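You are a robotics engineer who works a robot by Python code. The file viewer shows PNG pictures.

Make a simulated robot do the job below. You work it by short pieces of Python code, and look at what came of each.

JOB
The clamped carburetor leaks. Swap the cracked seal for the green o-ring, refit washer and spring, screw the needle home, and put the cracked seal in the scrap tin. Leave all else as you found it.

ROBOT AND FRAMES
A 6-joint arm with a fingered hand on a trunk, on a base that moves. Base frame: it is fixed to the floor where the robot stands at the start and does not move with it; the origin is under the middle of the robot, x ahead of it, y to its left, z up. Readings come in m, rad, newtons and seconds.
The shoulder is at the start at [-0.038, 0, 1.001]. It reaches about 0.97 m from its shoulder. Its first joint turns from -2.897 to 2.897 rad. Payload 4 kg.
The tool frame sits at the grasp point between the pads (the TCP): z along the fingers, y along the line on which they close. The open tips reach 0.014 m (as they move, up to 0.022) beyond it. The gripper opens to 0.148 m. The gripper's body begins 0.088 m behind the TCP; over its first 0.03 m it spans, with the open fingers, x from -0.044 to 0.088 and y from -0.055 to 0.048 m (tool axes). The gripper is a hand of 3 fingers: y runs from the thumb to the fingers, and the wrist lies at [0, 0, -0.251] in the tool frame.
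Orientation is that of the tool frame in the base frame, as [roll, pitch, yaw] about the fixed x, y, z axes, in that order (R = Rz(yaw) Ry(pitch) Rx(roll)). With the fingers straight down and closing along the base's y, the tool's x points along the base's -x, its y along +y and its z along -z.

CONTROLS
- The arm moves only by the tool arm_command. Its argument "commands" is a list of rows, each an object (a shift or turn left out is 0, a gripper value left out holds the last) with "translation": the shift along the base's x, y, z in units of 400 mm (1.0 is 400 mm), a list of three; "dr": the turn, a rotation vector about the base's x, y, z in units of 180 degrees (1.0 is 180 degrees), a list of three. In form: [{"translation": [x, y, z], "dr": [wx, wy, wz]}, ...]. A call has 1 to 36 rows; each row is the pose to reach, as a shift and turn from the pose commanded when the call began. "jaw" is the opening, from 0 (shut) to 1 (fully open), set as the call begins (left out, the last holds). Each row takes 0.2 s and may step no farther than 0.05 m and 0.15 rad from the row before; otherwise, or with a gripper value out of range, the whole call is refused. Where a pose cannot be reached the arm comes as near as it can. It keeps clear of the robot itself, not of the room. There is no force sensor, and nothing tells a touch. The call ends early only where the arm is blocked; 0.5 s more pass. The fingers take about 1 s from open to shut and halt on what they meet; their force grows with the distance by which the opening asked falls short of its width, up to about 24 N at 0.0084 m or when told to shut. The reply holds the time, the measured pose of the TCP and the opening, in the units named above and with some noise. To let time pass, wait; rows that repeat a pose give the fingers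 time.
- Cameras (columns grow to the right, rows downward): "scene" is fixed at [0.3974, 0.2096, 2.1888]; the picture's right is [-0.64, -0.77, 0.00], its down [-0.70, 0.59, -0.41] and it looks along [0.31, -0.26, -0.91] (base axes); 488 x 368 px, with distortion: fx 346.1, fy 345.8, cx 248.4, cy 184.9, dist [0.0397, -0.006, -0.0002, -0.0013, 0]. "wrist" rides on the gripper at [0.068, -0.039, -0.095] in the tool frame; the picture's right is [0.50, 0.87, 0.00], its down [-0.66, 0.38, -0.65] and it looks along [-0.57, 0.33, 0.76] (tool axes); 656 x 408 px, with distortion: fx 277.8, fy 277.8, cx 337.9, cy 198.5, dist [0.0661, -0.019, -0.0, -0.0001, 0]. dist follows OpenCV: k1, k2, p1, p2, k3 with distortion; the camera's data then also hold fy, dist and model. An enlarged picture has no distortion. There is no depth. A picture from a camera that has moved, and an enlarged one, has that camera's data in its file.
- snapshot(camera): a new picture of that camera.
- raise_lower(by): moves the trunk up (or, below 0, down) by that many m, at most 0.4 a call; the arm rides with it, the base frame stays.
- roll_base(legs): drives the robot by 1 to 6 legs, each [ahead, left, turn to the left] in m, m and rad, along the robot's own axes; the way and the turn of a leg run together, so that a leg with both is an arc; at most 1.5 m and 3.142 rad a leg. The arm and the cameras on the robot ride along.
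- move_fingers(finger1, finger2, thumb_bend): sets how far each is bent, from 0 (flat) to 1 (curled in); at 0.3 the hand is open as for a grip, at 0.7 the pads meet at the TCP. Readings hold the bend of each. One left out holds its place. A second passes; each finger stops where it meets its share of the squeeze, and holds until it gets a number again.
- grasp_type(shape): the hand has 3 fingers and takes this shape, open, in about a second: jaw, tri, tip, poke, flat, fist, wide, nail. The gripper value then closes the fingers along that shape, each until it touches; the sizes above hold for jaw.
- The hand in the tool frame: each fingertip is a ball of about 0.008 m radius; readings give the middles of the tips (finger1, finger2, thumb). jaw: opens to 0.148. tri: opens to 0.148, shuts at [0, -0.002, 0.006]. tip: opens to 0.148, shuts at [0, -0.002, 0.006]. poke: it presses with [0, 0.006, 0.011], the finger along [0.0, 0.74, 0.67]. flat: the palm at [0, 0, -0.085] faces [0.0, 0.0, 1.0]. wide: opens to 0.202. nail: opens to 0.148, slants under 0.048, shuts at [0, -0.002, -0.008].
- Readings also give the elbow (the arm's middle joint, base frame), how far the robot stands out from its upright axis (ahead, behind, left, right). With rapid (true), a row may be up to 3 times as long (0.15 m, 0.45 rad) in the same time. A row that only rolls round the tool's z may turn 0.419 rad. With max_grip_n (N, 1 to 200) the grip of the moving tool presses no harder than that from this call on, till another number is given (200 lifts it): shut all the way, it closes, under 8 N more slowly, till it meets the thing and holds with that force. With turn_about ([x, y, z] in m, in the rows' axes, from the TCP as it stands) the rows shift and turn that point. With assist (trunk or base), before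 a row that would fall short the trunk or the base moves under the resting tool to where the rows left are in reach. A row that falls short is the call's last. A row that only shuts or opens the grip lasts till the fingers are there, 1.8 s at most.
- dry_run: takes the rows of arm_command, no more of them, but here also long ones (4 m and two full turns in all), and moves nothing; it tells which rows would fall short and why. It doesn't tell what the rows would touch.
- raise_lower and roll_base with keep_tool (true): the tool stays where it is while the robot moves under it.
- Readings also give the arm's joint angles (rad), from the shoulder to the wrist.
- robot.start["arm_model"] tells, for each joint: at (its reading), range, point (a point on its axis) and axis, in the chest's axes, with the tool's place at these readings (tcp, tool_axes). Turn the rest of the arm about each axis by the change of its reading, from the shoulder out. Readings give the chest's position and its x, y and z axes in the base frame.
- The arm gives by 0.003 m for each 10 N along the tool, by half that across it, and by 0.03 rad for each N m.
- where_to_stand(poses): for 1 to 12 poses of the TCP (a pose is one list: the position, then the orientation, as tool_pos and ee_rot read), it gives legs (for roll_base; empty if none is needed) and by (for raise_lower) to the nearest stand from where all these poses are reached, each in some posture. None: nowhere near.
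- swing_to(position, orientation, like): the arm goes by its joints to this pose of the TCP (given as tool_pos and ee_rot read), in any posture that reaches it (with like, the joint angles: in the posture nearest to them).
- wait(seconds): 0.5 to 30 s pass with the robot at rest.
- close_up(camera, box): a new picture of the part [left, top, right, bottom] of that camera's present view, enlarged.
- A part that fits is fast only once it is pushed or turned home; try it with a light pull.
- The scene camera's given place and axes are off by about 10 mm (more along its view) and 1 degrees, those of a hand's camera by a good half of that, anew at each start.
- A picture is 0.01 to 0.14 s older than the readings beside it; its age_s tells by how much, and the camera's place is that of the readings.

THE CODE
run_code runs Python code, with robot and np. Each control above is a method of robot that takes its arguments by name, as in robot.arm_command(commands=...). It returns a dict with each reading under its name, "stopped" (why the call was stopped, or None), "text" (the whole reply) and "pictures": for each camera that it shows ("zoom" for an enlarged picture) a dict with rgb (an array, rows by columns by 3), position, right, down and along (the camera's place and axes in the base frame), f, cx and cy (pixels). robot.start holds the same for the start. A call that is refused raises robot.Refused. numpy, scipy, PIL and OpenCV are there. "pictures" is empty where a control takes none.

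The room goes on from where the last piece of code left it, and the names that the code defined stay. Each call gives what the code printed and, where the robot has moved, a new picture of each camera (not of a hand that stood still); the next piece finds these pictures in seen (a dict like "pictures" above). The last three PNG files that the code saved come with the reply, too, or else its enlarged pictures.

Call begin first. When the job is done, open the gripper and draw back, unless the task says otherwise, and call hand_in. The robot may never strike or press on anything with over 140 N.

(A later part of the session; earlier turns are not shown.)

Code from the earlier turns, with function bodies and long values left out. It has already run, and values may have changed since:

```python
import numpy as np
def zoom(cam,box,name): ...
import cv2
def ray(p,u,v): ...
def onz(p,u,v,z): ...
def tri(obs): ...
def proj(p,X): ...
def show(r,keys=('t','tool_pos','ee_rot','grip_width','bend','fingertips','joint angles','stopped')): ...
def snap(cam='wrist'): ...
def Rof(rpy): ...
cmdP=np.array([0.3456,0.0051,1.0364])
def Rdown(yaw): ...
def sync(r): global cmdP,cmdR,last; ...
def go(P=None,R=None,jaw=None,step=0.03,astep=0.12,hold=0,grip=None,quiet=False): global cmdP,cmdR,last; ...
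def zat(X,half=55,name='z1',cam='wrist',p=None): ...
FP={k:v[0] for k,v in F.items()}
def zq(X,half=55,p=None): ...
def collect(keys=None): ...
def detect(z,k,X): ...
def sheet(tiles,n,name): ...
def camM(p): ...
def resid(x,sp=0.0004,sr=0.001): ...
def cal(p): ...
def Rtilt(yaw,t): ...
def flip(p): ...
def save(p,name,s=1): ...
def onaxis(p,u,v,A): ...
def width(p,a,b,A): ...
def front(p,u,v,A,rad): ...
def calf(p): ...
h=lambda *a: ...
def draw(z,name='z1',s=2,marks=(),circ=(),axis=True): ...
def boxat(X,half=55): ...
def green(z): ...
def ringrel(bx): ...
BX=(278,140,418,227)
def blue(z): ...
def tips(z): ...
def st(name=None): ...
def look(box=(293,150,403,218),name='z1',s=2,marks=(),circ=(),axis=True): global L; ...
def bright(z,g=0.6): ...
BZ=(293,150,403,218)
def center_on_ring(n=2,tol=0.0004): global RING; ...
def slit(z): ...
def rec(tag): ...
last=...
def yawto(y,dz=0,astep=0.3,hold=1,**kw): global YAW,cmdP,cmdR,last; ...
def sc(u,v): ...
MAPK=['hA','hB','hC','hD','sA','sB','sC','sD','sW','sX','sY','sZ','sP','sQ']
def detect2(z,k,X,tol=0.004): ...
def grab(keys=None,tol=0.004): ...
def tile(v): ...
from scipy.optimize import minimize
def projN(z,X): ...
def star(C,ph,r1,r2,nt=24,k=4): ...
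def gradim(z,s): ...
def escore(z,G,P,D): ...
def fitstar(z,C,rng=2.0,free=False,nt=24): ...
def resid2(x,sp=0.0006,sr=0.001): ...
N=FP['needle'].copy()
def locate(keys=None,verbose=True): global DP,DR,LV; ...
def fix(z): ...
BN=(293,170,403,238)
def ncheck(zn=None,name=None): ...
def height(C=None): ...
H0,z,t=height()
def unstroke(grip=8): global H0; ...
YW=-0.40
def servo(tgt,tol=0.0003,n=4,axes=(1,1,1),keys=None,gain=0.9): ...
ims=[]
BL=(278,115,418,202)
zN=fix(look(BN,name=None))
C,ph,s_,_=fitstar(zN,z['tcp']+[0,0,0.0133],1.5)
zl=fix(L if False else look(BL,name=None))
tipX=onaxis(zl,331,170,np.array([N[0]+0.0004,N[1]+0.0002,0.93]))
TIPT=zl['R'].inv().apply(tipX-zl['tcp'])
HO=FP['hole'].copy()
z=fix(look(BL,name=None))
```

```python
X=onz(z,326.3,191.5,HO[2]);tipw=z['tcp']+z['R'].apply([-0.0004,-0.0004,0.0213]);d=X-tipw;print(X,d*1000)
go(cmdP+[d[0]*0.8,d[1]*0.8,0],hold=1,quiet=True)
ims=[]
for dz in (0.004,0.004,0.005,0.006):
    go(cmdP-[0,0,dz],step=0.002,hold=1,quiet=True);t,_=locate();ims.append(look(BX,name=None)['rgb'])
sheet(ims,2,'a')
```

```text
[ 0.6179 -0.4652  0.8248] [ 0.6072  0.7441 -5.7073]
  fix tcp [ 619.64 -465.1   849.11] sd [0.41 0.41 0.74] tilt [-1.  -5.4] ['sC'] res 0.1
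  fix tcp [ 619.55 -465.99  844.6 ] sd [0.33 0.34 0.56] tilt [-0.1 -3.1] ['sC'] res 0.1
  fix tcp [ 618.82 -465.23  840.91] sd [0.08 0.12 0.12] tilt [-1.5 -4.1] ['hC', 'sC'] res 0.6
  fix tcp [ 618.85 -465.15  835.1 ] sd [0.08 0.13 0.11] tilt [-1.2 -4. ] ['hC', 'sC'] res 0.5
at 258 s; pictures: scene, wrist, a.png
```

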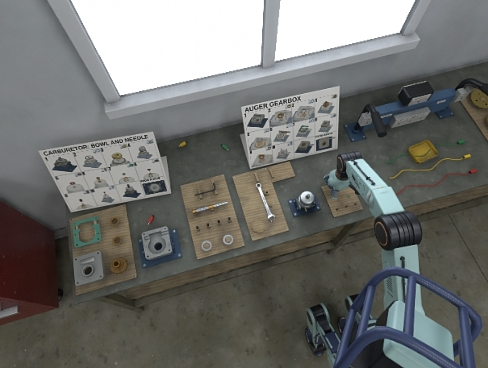

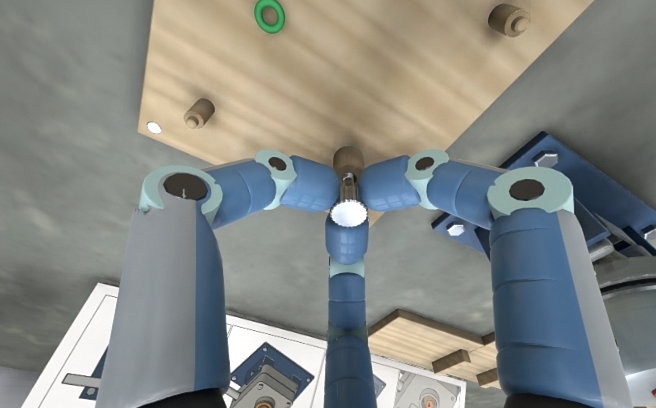

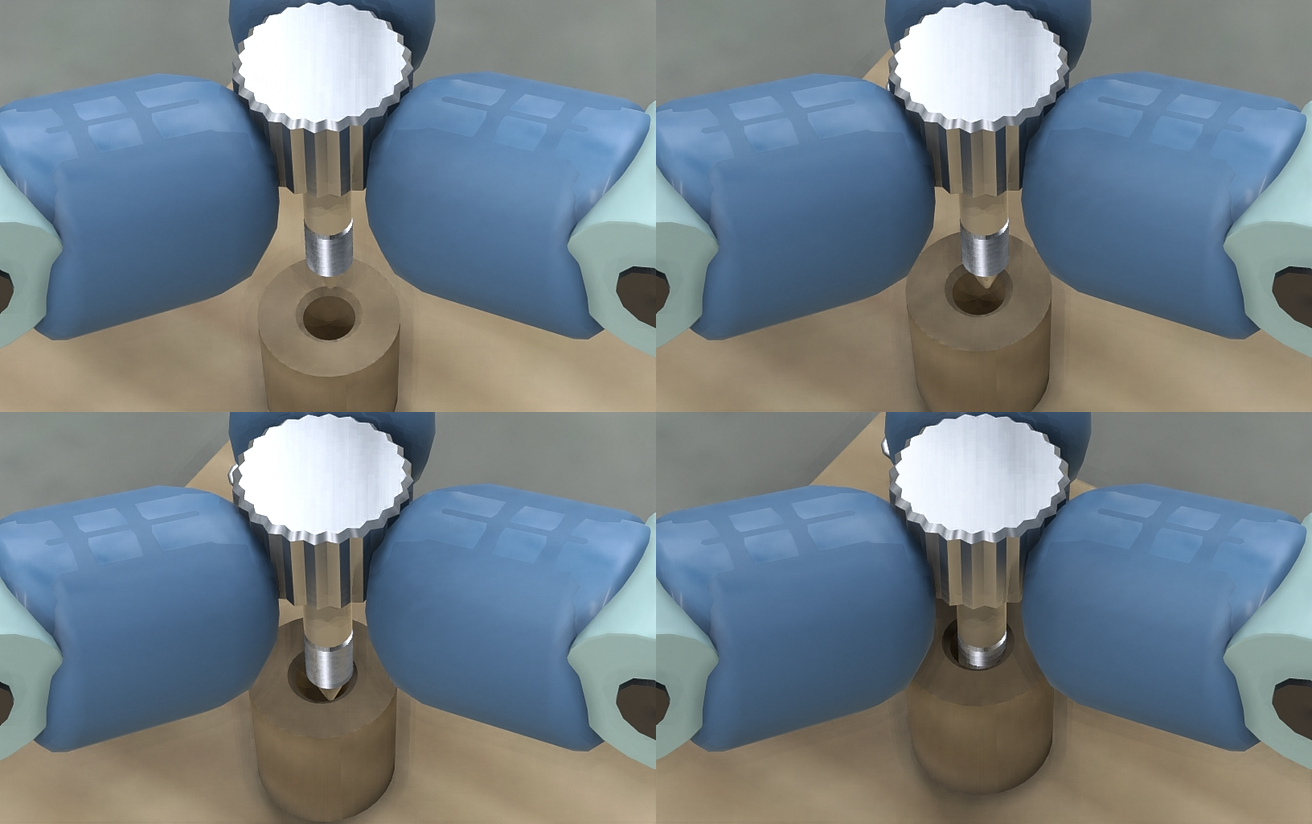

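```python
go(cmdP-[0,0,0.0025],step=0.001,hold=1,quiet=True);t,_=locate();a=look(BX,name=None)
go(jaw=0.2,hold=3,quiet=True);b=look(BX,name=None)
go(cmdP+[0,0,0.03],step=0.005,hold=1,quiet=True);t,_=locate();z=fix(look(BX,name=None))
sheet([a['rgb'],b['rgb'],z['rgb']],2,'a')
```

```text
fix tcp [ 619.17 -464.69  832.94] sd [0.07 0.1  0.1 ] tilt [-1.3 -3.8] ['hC', 'sC'] res 0.2
  fix tcp [ 619.32 -464.79  861.58] sd [0.09 0.1  0.11] tilt [ 0.5 -4.2] ['sC', 'sD'] res 0.2
at 262 s; pictures: scene, wrist, a.png
```

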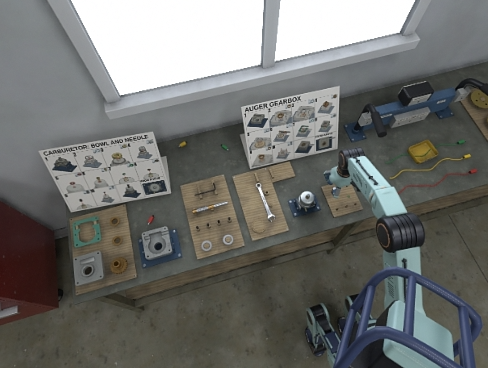

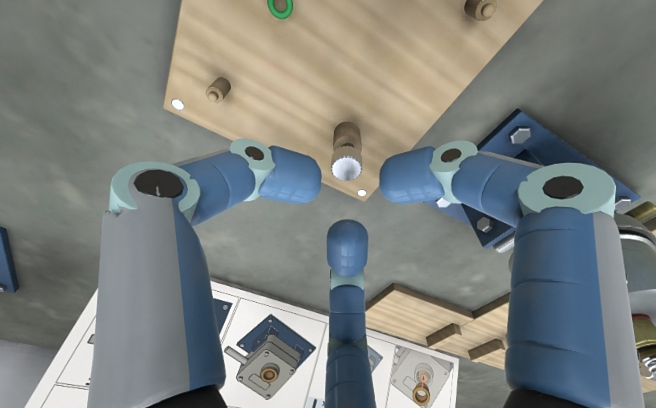

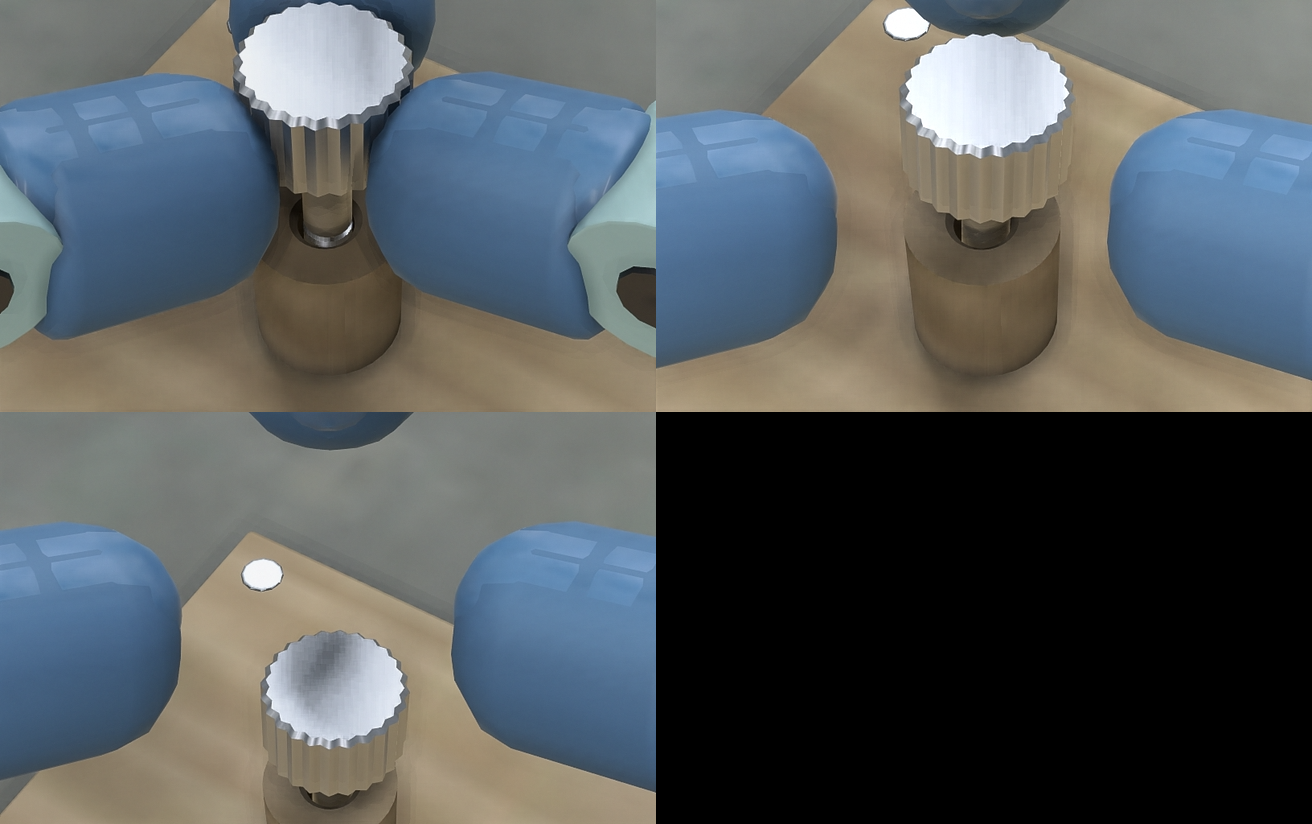

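```python
zv=fix(L);pf=cal(snap())
PEG={'F':onz(pf,213,96,0.8258),'L':onz(pf,487,13,0.8258),'M':np.array([0.5329,-0.4593,0.8258]),'R':np.array([0.5163,-0.4978,0.8258])};print(PEG)
def circle(C,r,n=72,a0=0,a1=2*np.pi):
    a=np.linspace(a0,a1,n,endpoint=False);return C+r*np.stack([np.cos(a),np.sin(a),0*a],1),np.stack([-np.sin(a),np.cos(a),0*a],1)*r*0.1
def gradim(z,s):
    g=cv2.GaussianBlur(z['rgb'].astype(np.float32).mean(2),(0,0),s);return cv2.Sobel(g,cv2.CV_32F,1,0)/8,cv2.Sobel(g,cv2.CV_32F,0,1)/8
def fitcirc(z,C,model,rng=2.0,stepmm=0.2):
    """model: list of (dz,r,half_arc) ; arcs are centred on the side facing the camera"""
    v=z['position']-C;ac=np.arctan2(v[1],v[0])
    parts=[circle(np.array([0,0,dz]),r,max(12,int(72*ha/np.pi)),ac-ha,ac+ha) for dz,r,ha in model]
    P=np.vstack([p[0] for p in parts])+C;D=np.vstack([p[1] for p in parts]);G=gradim(z,1.2)
    g=np.arange(-rng,rng+.01,stepmm);b=max((escore(z,G,P+np.array([dx,dy,0])/1000,D),dx,dy) for dx in g for dy in g)
    G=gradim(z,0.8);x0=np.array(b[1:])
    s=minimize(lambda x:-escore(z,G,P+np.array([x[0],x[1],0])/1000,D),x0,method='Nelder-Mead',options=dict(initial_simplex=np.vstack([x0,x0+0.1*np.eye(2)]),xatol=0.005,fatol=1e-4))
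    d=np.array([s.x[0],s.x[1],0])/1000
    return C+d,-s.fun,P+d
def crop(z,C,P=None,half=110,s=2,g=0.8):
    im=cv2.resize(bright(z,g)['rgb'],None,fx=s,fy=s,interpolation=cv2.INTER_CUBIC)
    if P is not None:
        for q in projN(z,P[::2]): cv2.circle(im,(int(round((q[0]+.5)*s-.5)),int(round((q[1]+.5)*s-.5))),1,(255,0,0),-1)
    u=(projN(z,C)*s).astype(int)+half*s;im=cv2.copyMakeBorder(im,*[half*s]*4,cv2.BORDER_CONSTANT)
    return im[max(0,u[1]-half*s):max(0,u[1]-half*s)+2*half*s,max(0,u[0]-half*s):max(0,u[0]-half*s)+2*half*s].copy()
go([cmdP[0],cmdP[1],0.90],quiet=True)
PO={k:[] for k in PEG};T=[]
for P,y in (([0.565,-0.47,0.90],-0.9),([0.56,-0.47,0.90],-2.5),([0.56,-0.47,0.90],-4.0)):
    go(P,quiet=True);yawto(y,hold=2);locate();pf=cal(snap())
    for k,X in PEG.items():
        u=proj(pf,X)
        if not(20<u[0]<636 and 15<u[1]<150): continue
        z=fix(look(boxat(X),name=None));C,s_,Pp=fitcirc(z,np.array([X[0],X[1],0.8228]),[(0,0.0039,2.0),(0,0.00205,1.2)],2.5)
        print(k,C,s_);PO[k].append((z,C));T.append(crop(z,C,Pp,80))
sheet(T,4,'a')
```

```text
{'F': array([ 0.5985, -0.5311,  0.8258]), 'L': array([ 0.5515, -0.4196,  0.8258]), 'M': array([ 0.5329, -0.4593,  0.8258]), 'R': array([ 0.5163, -0.4978,  0.8258])}
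  fix tcp [ 564.82 -469.79  899.52] sd [0.19 0.18 0.57] tilt [-2.2 -4. ] ['sB'] res 0.0
L [ 0.5503 -0.42    0.8228] 3.031779717592084
M [ 0.5334 -0.4594  0.8228] 3.2446704087270053
R [ 0.5169 -0.4977  0.8228] 3.76307369726647
  fix tcp [ 559.99 -471.03  898.68] sd [0.61 0.61 0.61] tilt [-0.7 -0.9] [] res None
L [ 0.551  -0.4204  0.8228] 3.179586026275687
M [ 0.5341 -0.4596  0.8228] 3.836195441386339
  fix tcp [ 559.4  -470.67  898.38] sd [0.25 0.76 1.08] tilt [ 3.2 -3.1] ['hA'] res 0.3
at 268 s; pictures: scene, wrist, a.png
```

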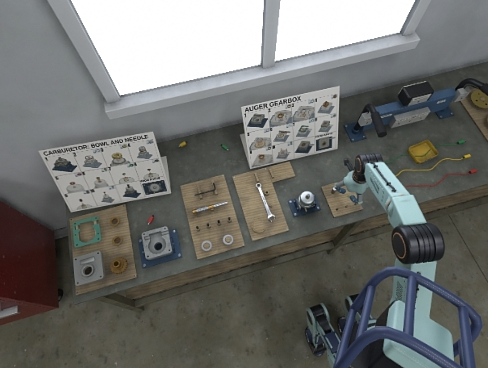

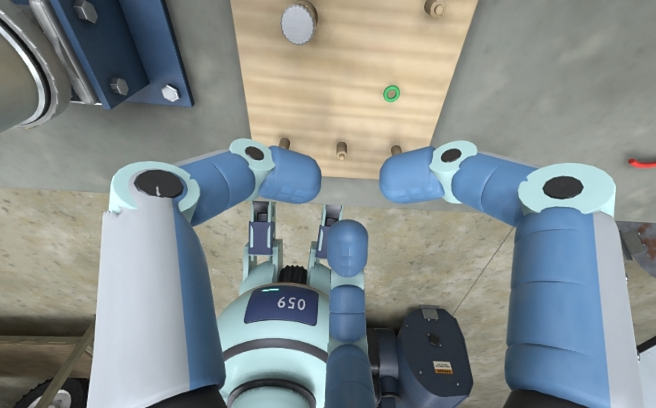

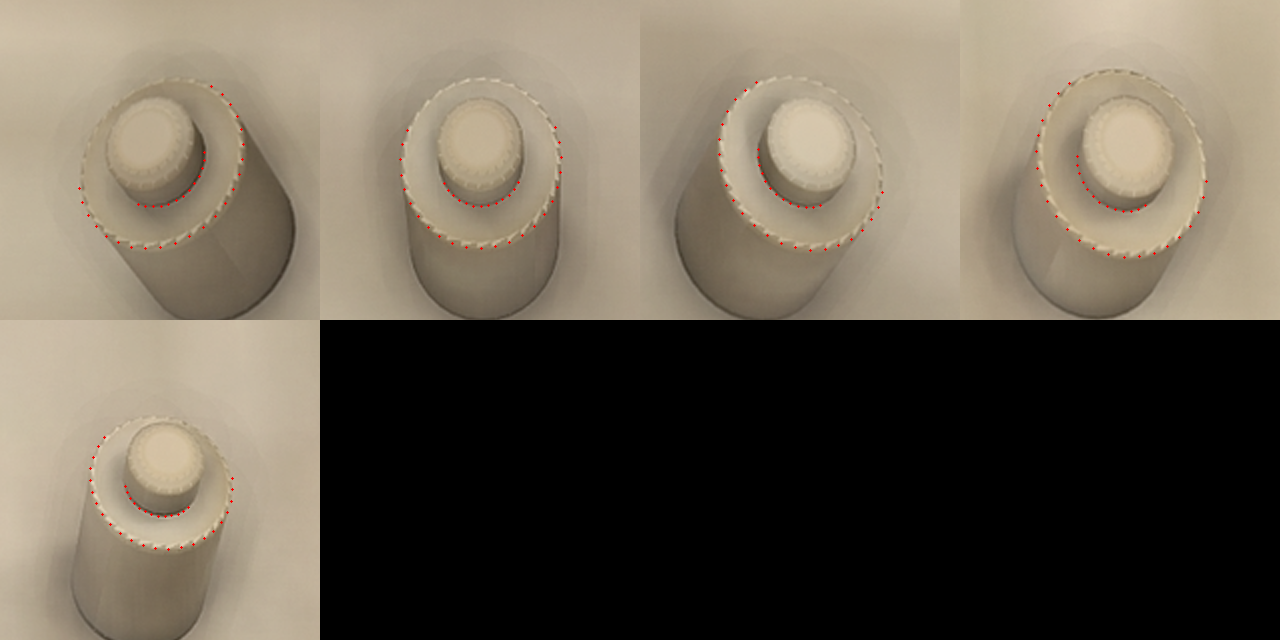

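```python
go([0.575,-0.475,0.97],quiet=True);go(jaw=1.0,hold=3,quiet=True)
PO={k:[] for k in PEG};T=[];PEG['L'][:2]=[0.5504,-0.42]
for P,y in (([0.545,-0.47,0.95],-4.1),([0.565,-0.51,0.95],-2.5),([0.61,-0.49,0.95],-0.95),([0.59,-0.44,0.97],0.55)):
    go(P,quiet=True);yawto(y,hold=2);locate();pf=cal(snap())
    if len(LV['o'])<3: continue
    for k,X in PEG.items():
        u=proj(pf,X)
        if not(185<u[0]<520 and 12<u[1]<260): continue
        z=fix(look(boxat(X),name=None));C,s_,Pp=fitcirc(z,np.array([X[0],X[1],0.8228]),[(0,0.0039,2.0),(0,0.00205,1.2)],2.5)
        print(k,np.round(C*1000,2),round(s_,1));PO[k].append((z,C));T.append(crop(z,C,Pp,60))
sheet(T,5,'a')
for k in PO:
    if len(PO[k])>1:
        X,e=tri([(z,*projN(z,C)) for z,C in PO[k]]);print(k,np.round(X*1000,2),np.round(np.array(e)*1000,2))
```

```text
fix tcp [ 544.57 -470.6   948.62] sd [0.17 0.11 0.16] tilt [ 4.3 -4.9] ['hA', 'sA', 'sB', 'sW'] res 0.4
L [ 550.5  -420.09  822.8 ] 3.3
M [ 533.55 -459.47  822.8 ] 3.9
R [ 517.04 -497.91  822.8 ] 4.2
  fix tcp [ 564.24 -510.51  949.41] sd [0.19 0.19 0.18] tilt [0.5 4.2] ['sA', 'sC'] res 0.4
  fix tcp [ 609.37 -490.05  950.17] sd [0.17 0.17 0.18] tilt [-1.5  2.8] ['hC', 'sC', 'sD'] res 0.4
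F [ 599.31 -533.28  822.8 ] 3.6
  fix tcp [ 588.64 -440.05  969.2 ] sd [0.2  0.12 0.2 ] tilt [-3.3  1. ] ['hC', 'sB', 'sD', 'sW'] res 0.4
L [ 550.39 -420.14  822.8 ] 3.6
M [ 533.48 -459.48  822.8 ] 4.3
L [ 550.38 -419.97  822.41] [0.02 0.02]
M [ 533.45 -459.42  822.54] [0. 0.]
at 280 s; pictures: scene, wrist, a.png
```

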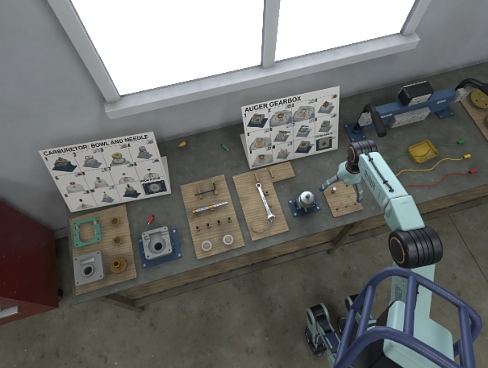

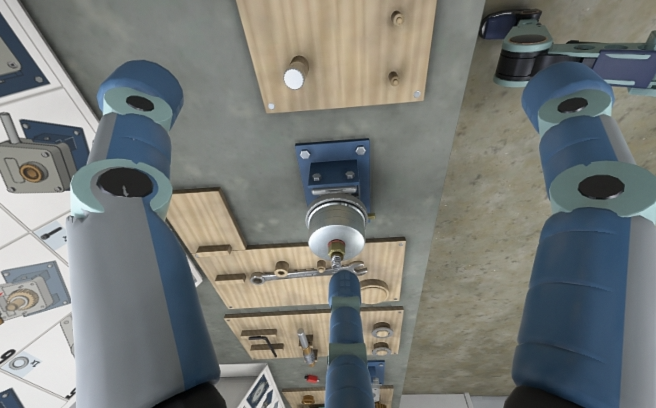

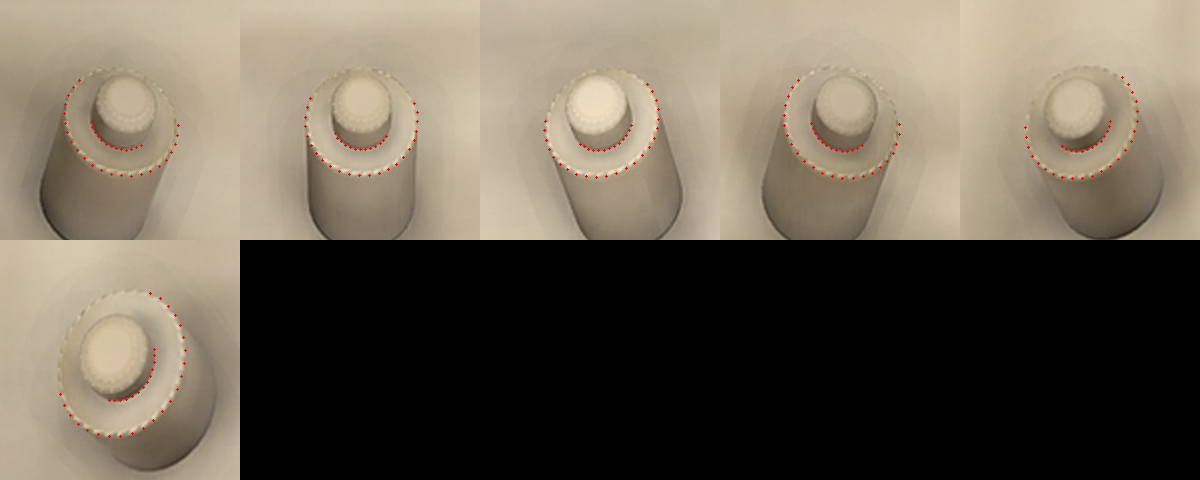

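```python
ZS=0.8225
PEG={'L':np.array([0.5504,-0.4200,ZS]),'M':np.array([0.53345,-0.4594,ZS]),'R':np.array([0.51695,-0.49785,ZS]),'F':np.array([0.59925,-0.53325,ZS])}
for k in PEG: FP['p'+k]=PEG[k]
FREE=['L','M','R','F']
_grab=grab
def grab(keys=None,tol=0.004):
    v=_grab(keys,tol);c=cal(v['p'])
    if len(v['o'])<4:
        for k in FREE:
            X=PEG[k];d=X-c['position']
            if d@c['along']/np.linalg.norm(d)<0.6 or np.linalg.norm(d)>0.3: continue
            u=proj(c,X)
            if not(14<u[0]<642 and 12<u[1]<396): continue
            raw=zq(X,55,c);z=cal(raw);q=projN(z,circle(X,0.0045,24)[0]).astype(int)
            if q.min()<0 or q[:,0].max()>655 or q[:,1].max()>z['rgb'].shape[0]-1: continue
            px=z['rgb'][q[:,1],q[:,0]].astype(float)
            if (px[:,2]>px[:,0]*0.97).any(): continue
            C,s_,_=fitcirc(z,X,[(0,0.0039,2.0),(0,0.00205,1.2)],2.0,0.25)
            if s_>2.6: v['z']['p'+k]=raw;v['o'].append(('p'+k,projN(z,C),1.0))
    return v
go([0.62,-0.39,0.98],quiet=True);yawto(YW);go([N[0]+0.0005,N[1]-0.0003,0.96],jaw=0.14,hold=2,quiet=True)
go([cmdP[0],cmdP[1],0.932],step=0.01,hold=2,quiet=True)
SV=[]
for y in (-2.0,YW):
    yawto(y,hold=2);locate();SV.append(fix(look((293,135,403,203),name=None)))
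draw(bright(SV[0],0.8),'z1',circ=[(np.array([N[0],N[1],0.918]),0.0042),(np.array([N[0],N[1],0.9077]),0.006)])
draw(bright(SV[1],0.8),'z2',circ=[(np.array([N[0],N[1],0.918]),0.0042),(np.array([N[0],N[1],0.9077]),0.006)]);
```

```text
fix tcp [ 654.81 -330.36  931.73] sd [0.15 0.12 0.21] tilt [-3.4  1.9] ['hA', 'hD', 'sC', 'sD'] res 0.4
  fix tcp [ 654.05 -329.63  930.61] sd [0.07 0.1  0.08] tilt [-1.5 -0.6] ['hA', 'hB', 'hC', 'sD', 'sW', 'sX', 'sZ'] res 0.9
at 289 s; pictures: scene, wrist, z1.png, z2.png
```

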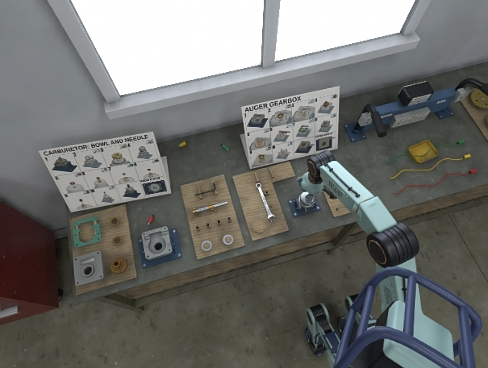

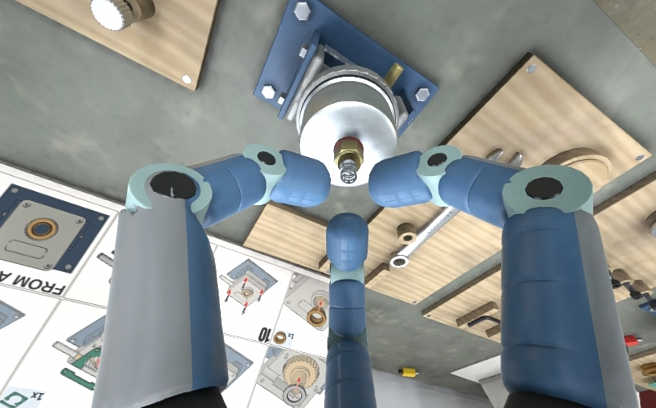

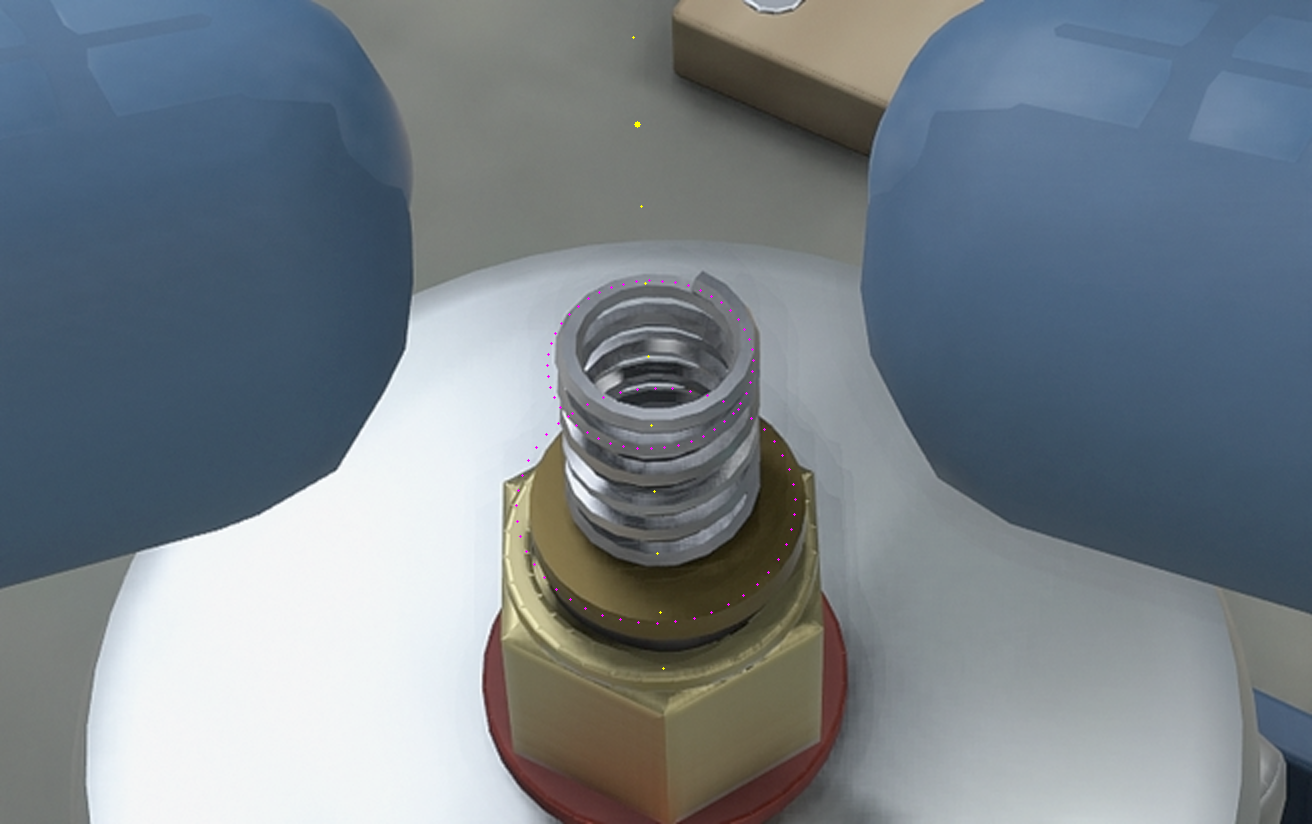

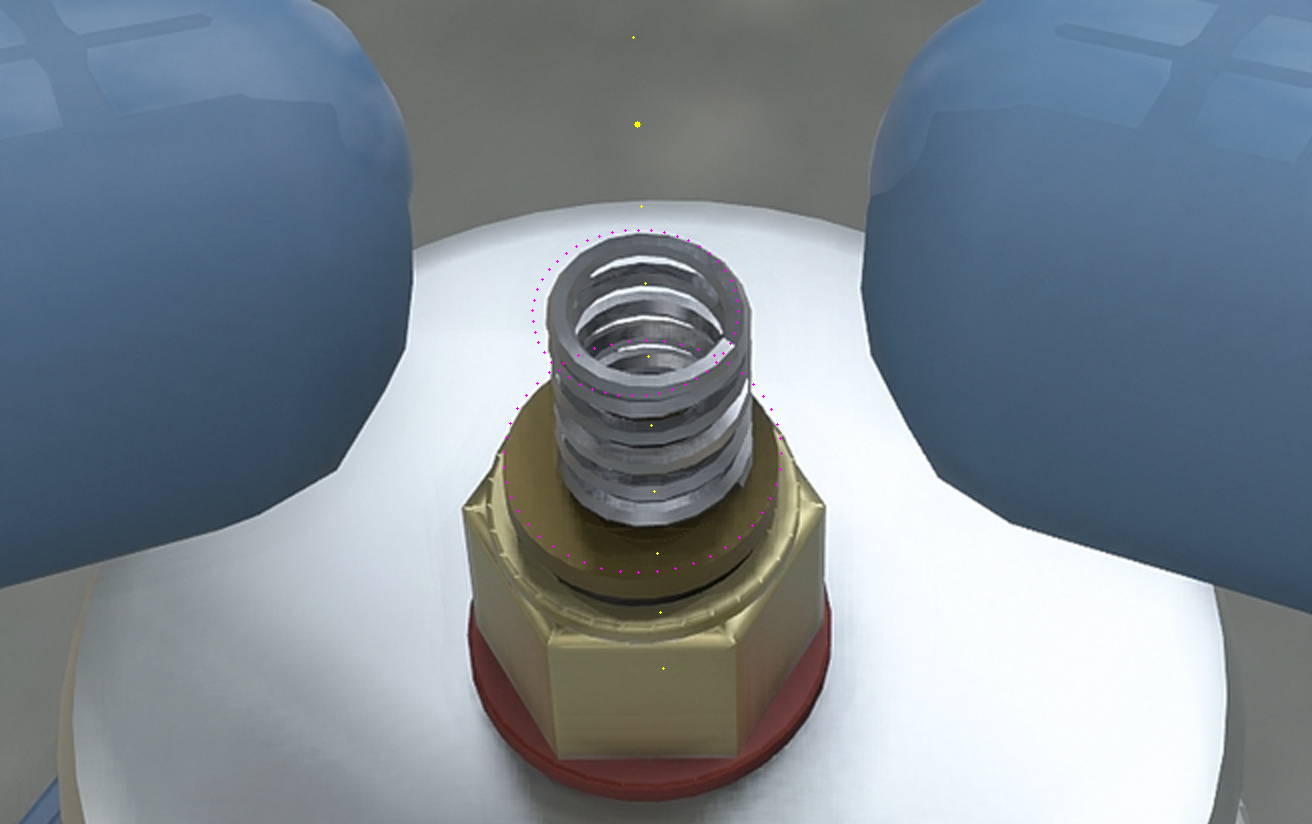

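```python
def servo(tgt,tol=0.0003,n=5,axes=(1,1,1),keys=None,gain=0.6):
    for i in range(n):
        t,Rt=locate(keys,verbose=False);d=(np.asarray(tgt)-t)*axes
        print('  servo off',np.round(d*1000,2),len(LV['o']))
        if np.abs(d).max()<tol or i==n-1: break
        dd=d*np.where(np.abs(d)>0.0015,0.9,gain)*(np.abs(d)>tol*0.6)
        go(cmdP+dd,hold=1,quiet=True)
    return t,Rt
go(cmdP+[0.0002,0,-0.017],step=0.004,hold=1,quiet=True)
t,_=servo([N[0]-0.0002,N[1]-0.0005,0.9113],tol=0.0004)
a=fix(look(BZ,name=None))
go(jaw=0.0,grip=3,hold=4);print(last['fingertips']);locate()
b=fix(look(BZ,name=None));draw(bright(a,0.8),'z1');draw(bright(b,0.7),'z2');
```

```text
servo off [-0.45  0.45 -3.07] 7
  servo off [-0.96  0.02  0.38] 7
  servo off [-0.26 -0.24 -0.77] 7
  servo off [-0.12 -0.51 -0.08] 7
  servo off [-0.11 -0.52  0.1 ] 7
pos [ 0.6543 -0.3287  0.9116] err mm [ 0.1  0.9 -0.4] rot err [-0.001  0.002  0.002] w 0.007
[[0.0087, 0.0049, -0.0083], [-0.0095, 0.0054, -0.0089], [-0.0002, -0.0118, -0.0096]]
  fix tcp [ 654.4  -329.09  911.19] sd [0.09 0.12 0.07] tilt [-2.6 -1.4] ['hA', 'hB', 'hC', 'sD', 'sW', 'sX', 'sP'] res 16.2
at 294 s; pictures: scene, wrist, z1.png, z2.png
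```

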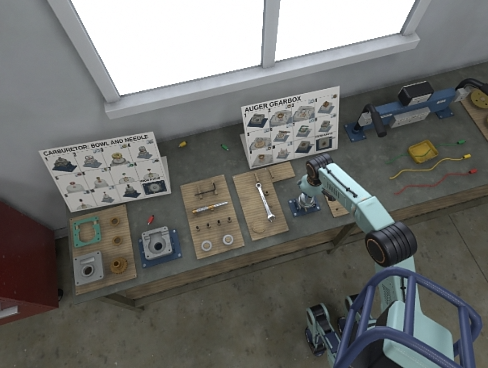

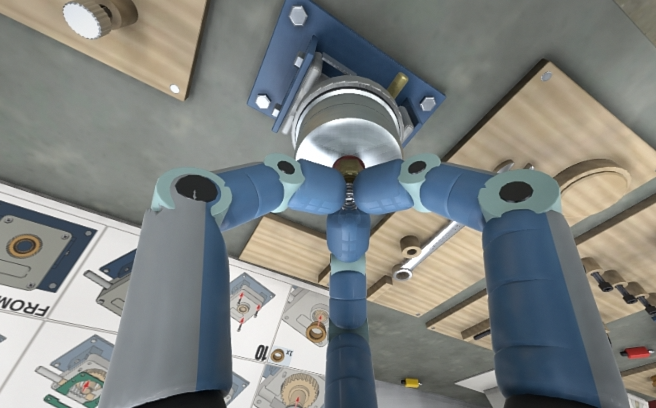

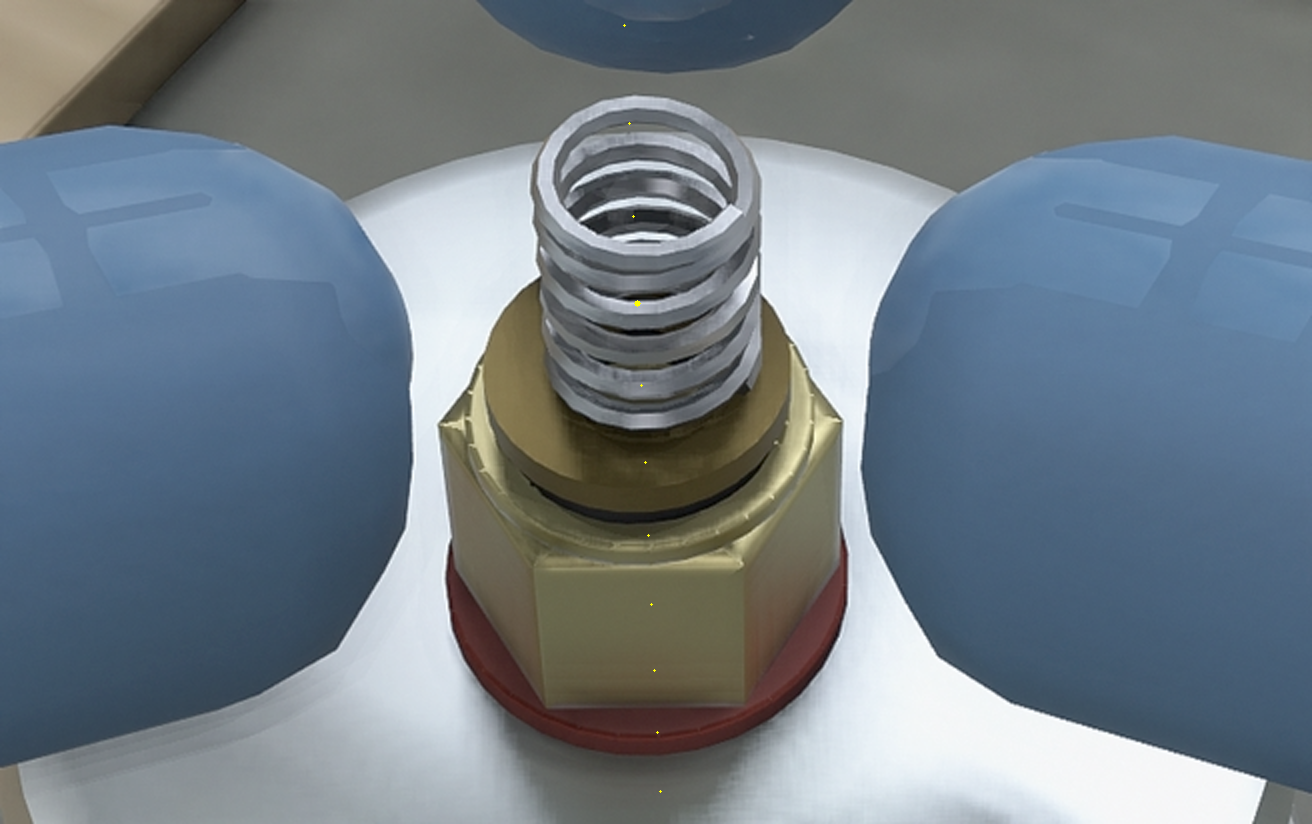

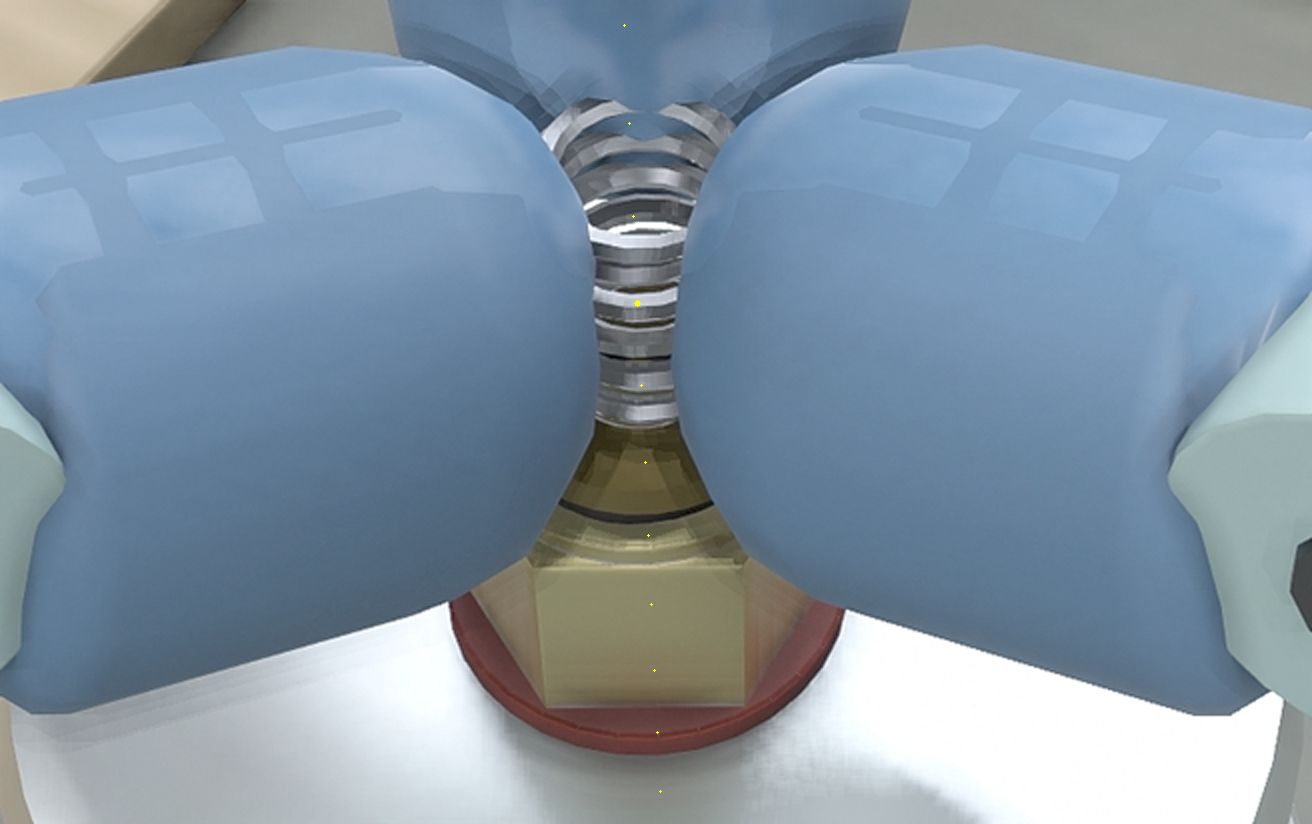

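```python
MAPK.remove('sP');tS,RS=locate();SPRING_REF=(tS,RS,fix(look(BZ,name=None)))
ims=[]
for dz in (0.003,0.005):
    go(cmdP+[0,0,dz],step=0.0015,hold=1);z=look(BZ,name=None);ims.append(bright(z,0.7)['rgb'])
go(cmdP+[0,0,0.012],step=0.003,hold=1);locate();z=fix(look((293,135,403,203),name=None));ims.append(bright(z,0.7)['rgb'])
sheet(ims,2,'a')
```

```text
fix tcp [ 654.31 -329.16  911.21] sd [0.07 0.13 0.07] tilt [-1.6 -0.9] ['hA', 'hB', 'hC', 'sD', 'sW', 'sX'] res 0.9
pos [ 0.6536 -0.3286  0.915 ] err mm [-0.6  1.  -0. ] rot err [-0.001  0.002  0.002] w 0.007
pos [ 0.653  -0.3281  0.9195] err mm [-1.2  1.5 -0.5] rot err [-0.001  0.002  0.002] w 0.0069
pos [ 0.654  -0.3286  0.9316] err mm [-0.2  1.  -0.4] rot err [-0.001  0.002  0.002] w 0.0069
  fix tcp [ 653.5  -329.65  931.3 ] sd [0.08 0.1  0.08] tilt [-1.2 -1.1] ['hA', 'hB', 'hC', 'sD', 'sW', 'sX', 'sZ'] res 0.9
at 297 s; pictures: scene, wrist, a.png
```

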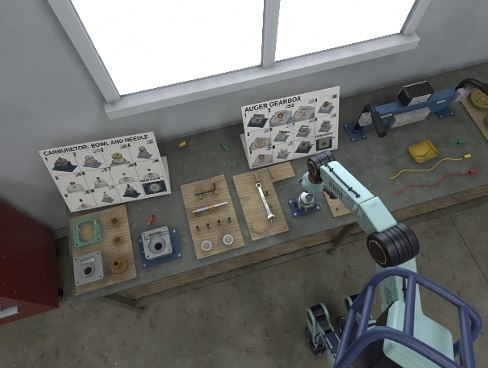

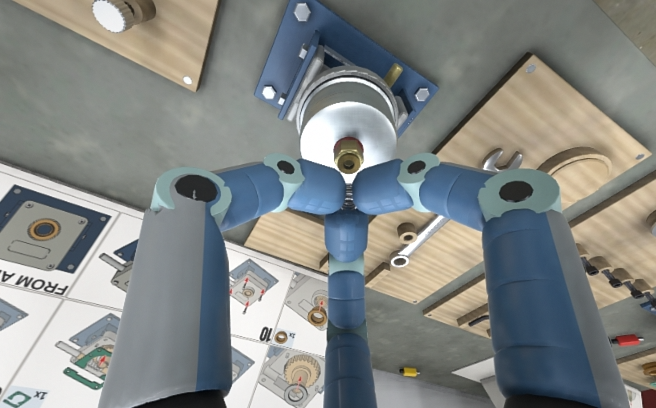

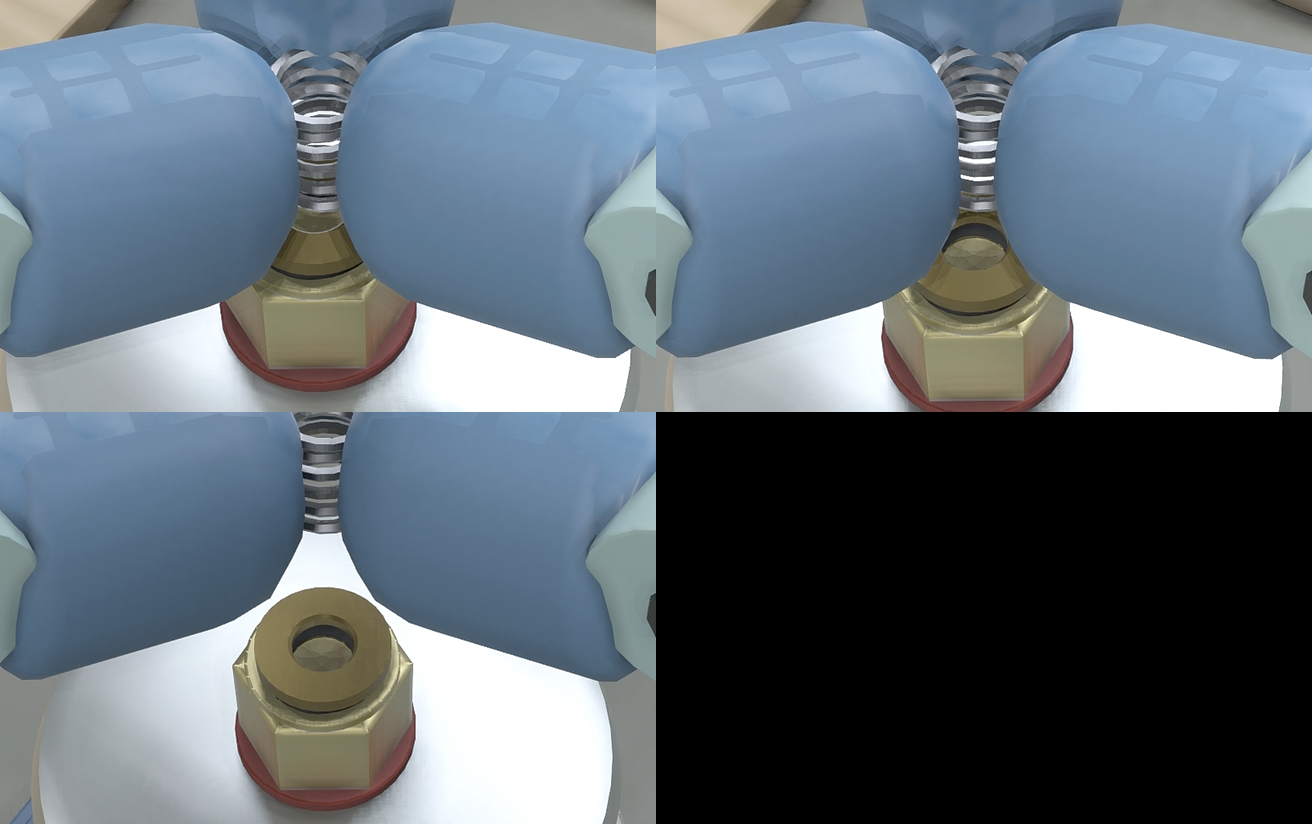

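```python
zW=z;Cw,s_,Pp=fitcirc(zW,np.array([N[0],N[1],0.9077]),[(0,0.006,np.pi)],1.5);print('washer',Cw*1000,s_)
PF=PEG['F']
go([PF[0],PF[1]-0.0005,0.935],step=0.012,quiet=True)
go([cmdP[0],cmdP[1],0.845],step=0.012,hold=1)
locate();z=fix(look(BL,name=None));C,s_,Pp=fitcirc(z,PF,[(0,0.0039,2.0),(0,0.00205,1.2)],2.0);print(C*1000,s_)
a=draw(bright(z,0.7),None,1,circ=[(PF,0.0039)])
t,_=servo([PF[0],PF[1],0.8325],tol=0.0004,n=4)
z=fix(look(BZ,name=None));draw(bright(z,0.7),'z1',circ=[(PF,0.0039),(PF+[0,0,0.0033],0.002),(np.array([PF[0],PF[1],0.8085]),0.0039)]);save(a,'z2')
```

```text
washer [ 653.9731 -329.2169  907.7   ] 5.071055349119863
pos [ 0.5988 -0.5327  0.8449] err mm [-0.4  1.  -0.1] rot err [-0.001  0.002  0.002] w 0.007
  fix tcp [ 598.65 -533.68  845.19] sd [0.07 0.17 0.26] tilt [-2.5  0.6] ['pL', 'pM'] res 0.2
[ 599.281  -533.3368  822.5   ] 2.6211967204777276
  servo off [  0.6    0.43 -12.69] 2
  servo off [-0.31 -0.82  0.18] 1
  servo off [ 0.48 -0.2   0.25] 1
  servo off [ 0.35 -0.26  0.22] 1
at 305 s; pictures: scene, wrist, z1.png, z2.png
```

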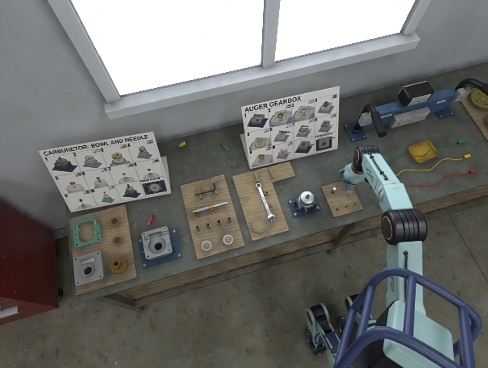

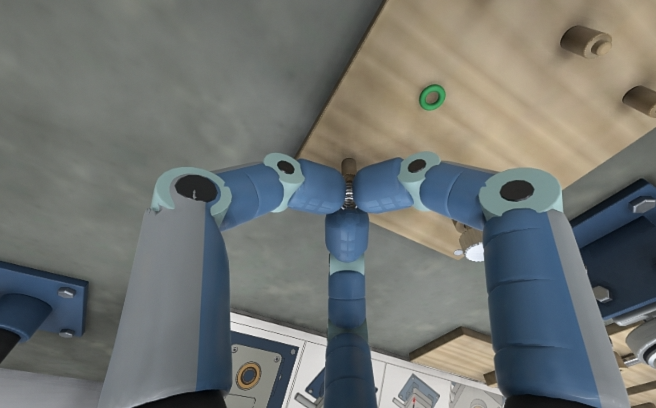

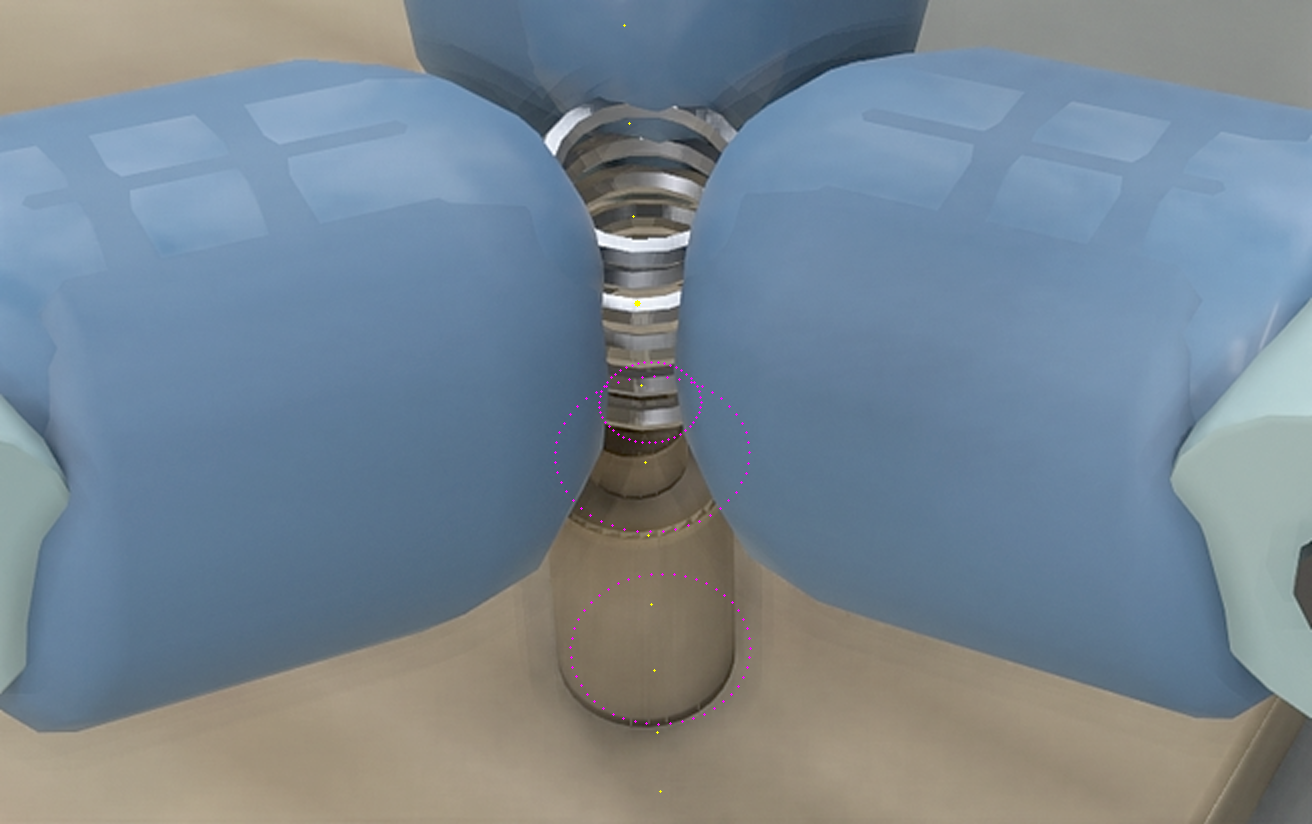

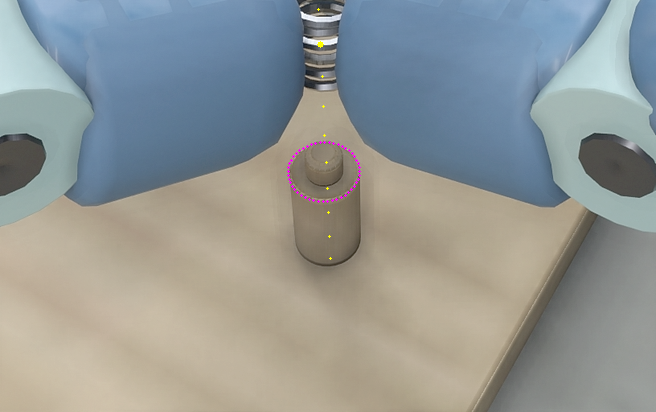

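```python
ims=[]
for dz in (0.003,0.0028):
    go(cmdP-[0,0,dz],step=0.001,hold=1);ims.append(bright(look(BZ,name=None),0.7)['rgb'])
sheet(ims,2,'a')
```

```text
pos [ 0.5992 -0.5349  0.8313] err mm [-0.5 -0.9  0.6] rot err [-0.001  0.002  0.002] w 0.0069
pos [ 0.5987 -0.5332  0.8284] err mm [-1.   0.8  0.5] rot err [-0.001  0.002  0.002] w 0.0069
at 307 s; pictures: scene, wrist, a.png
```

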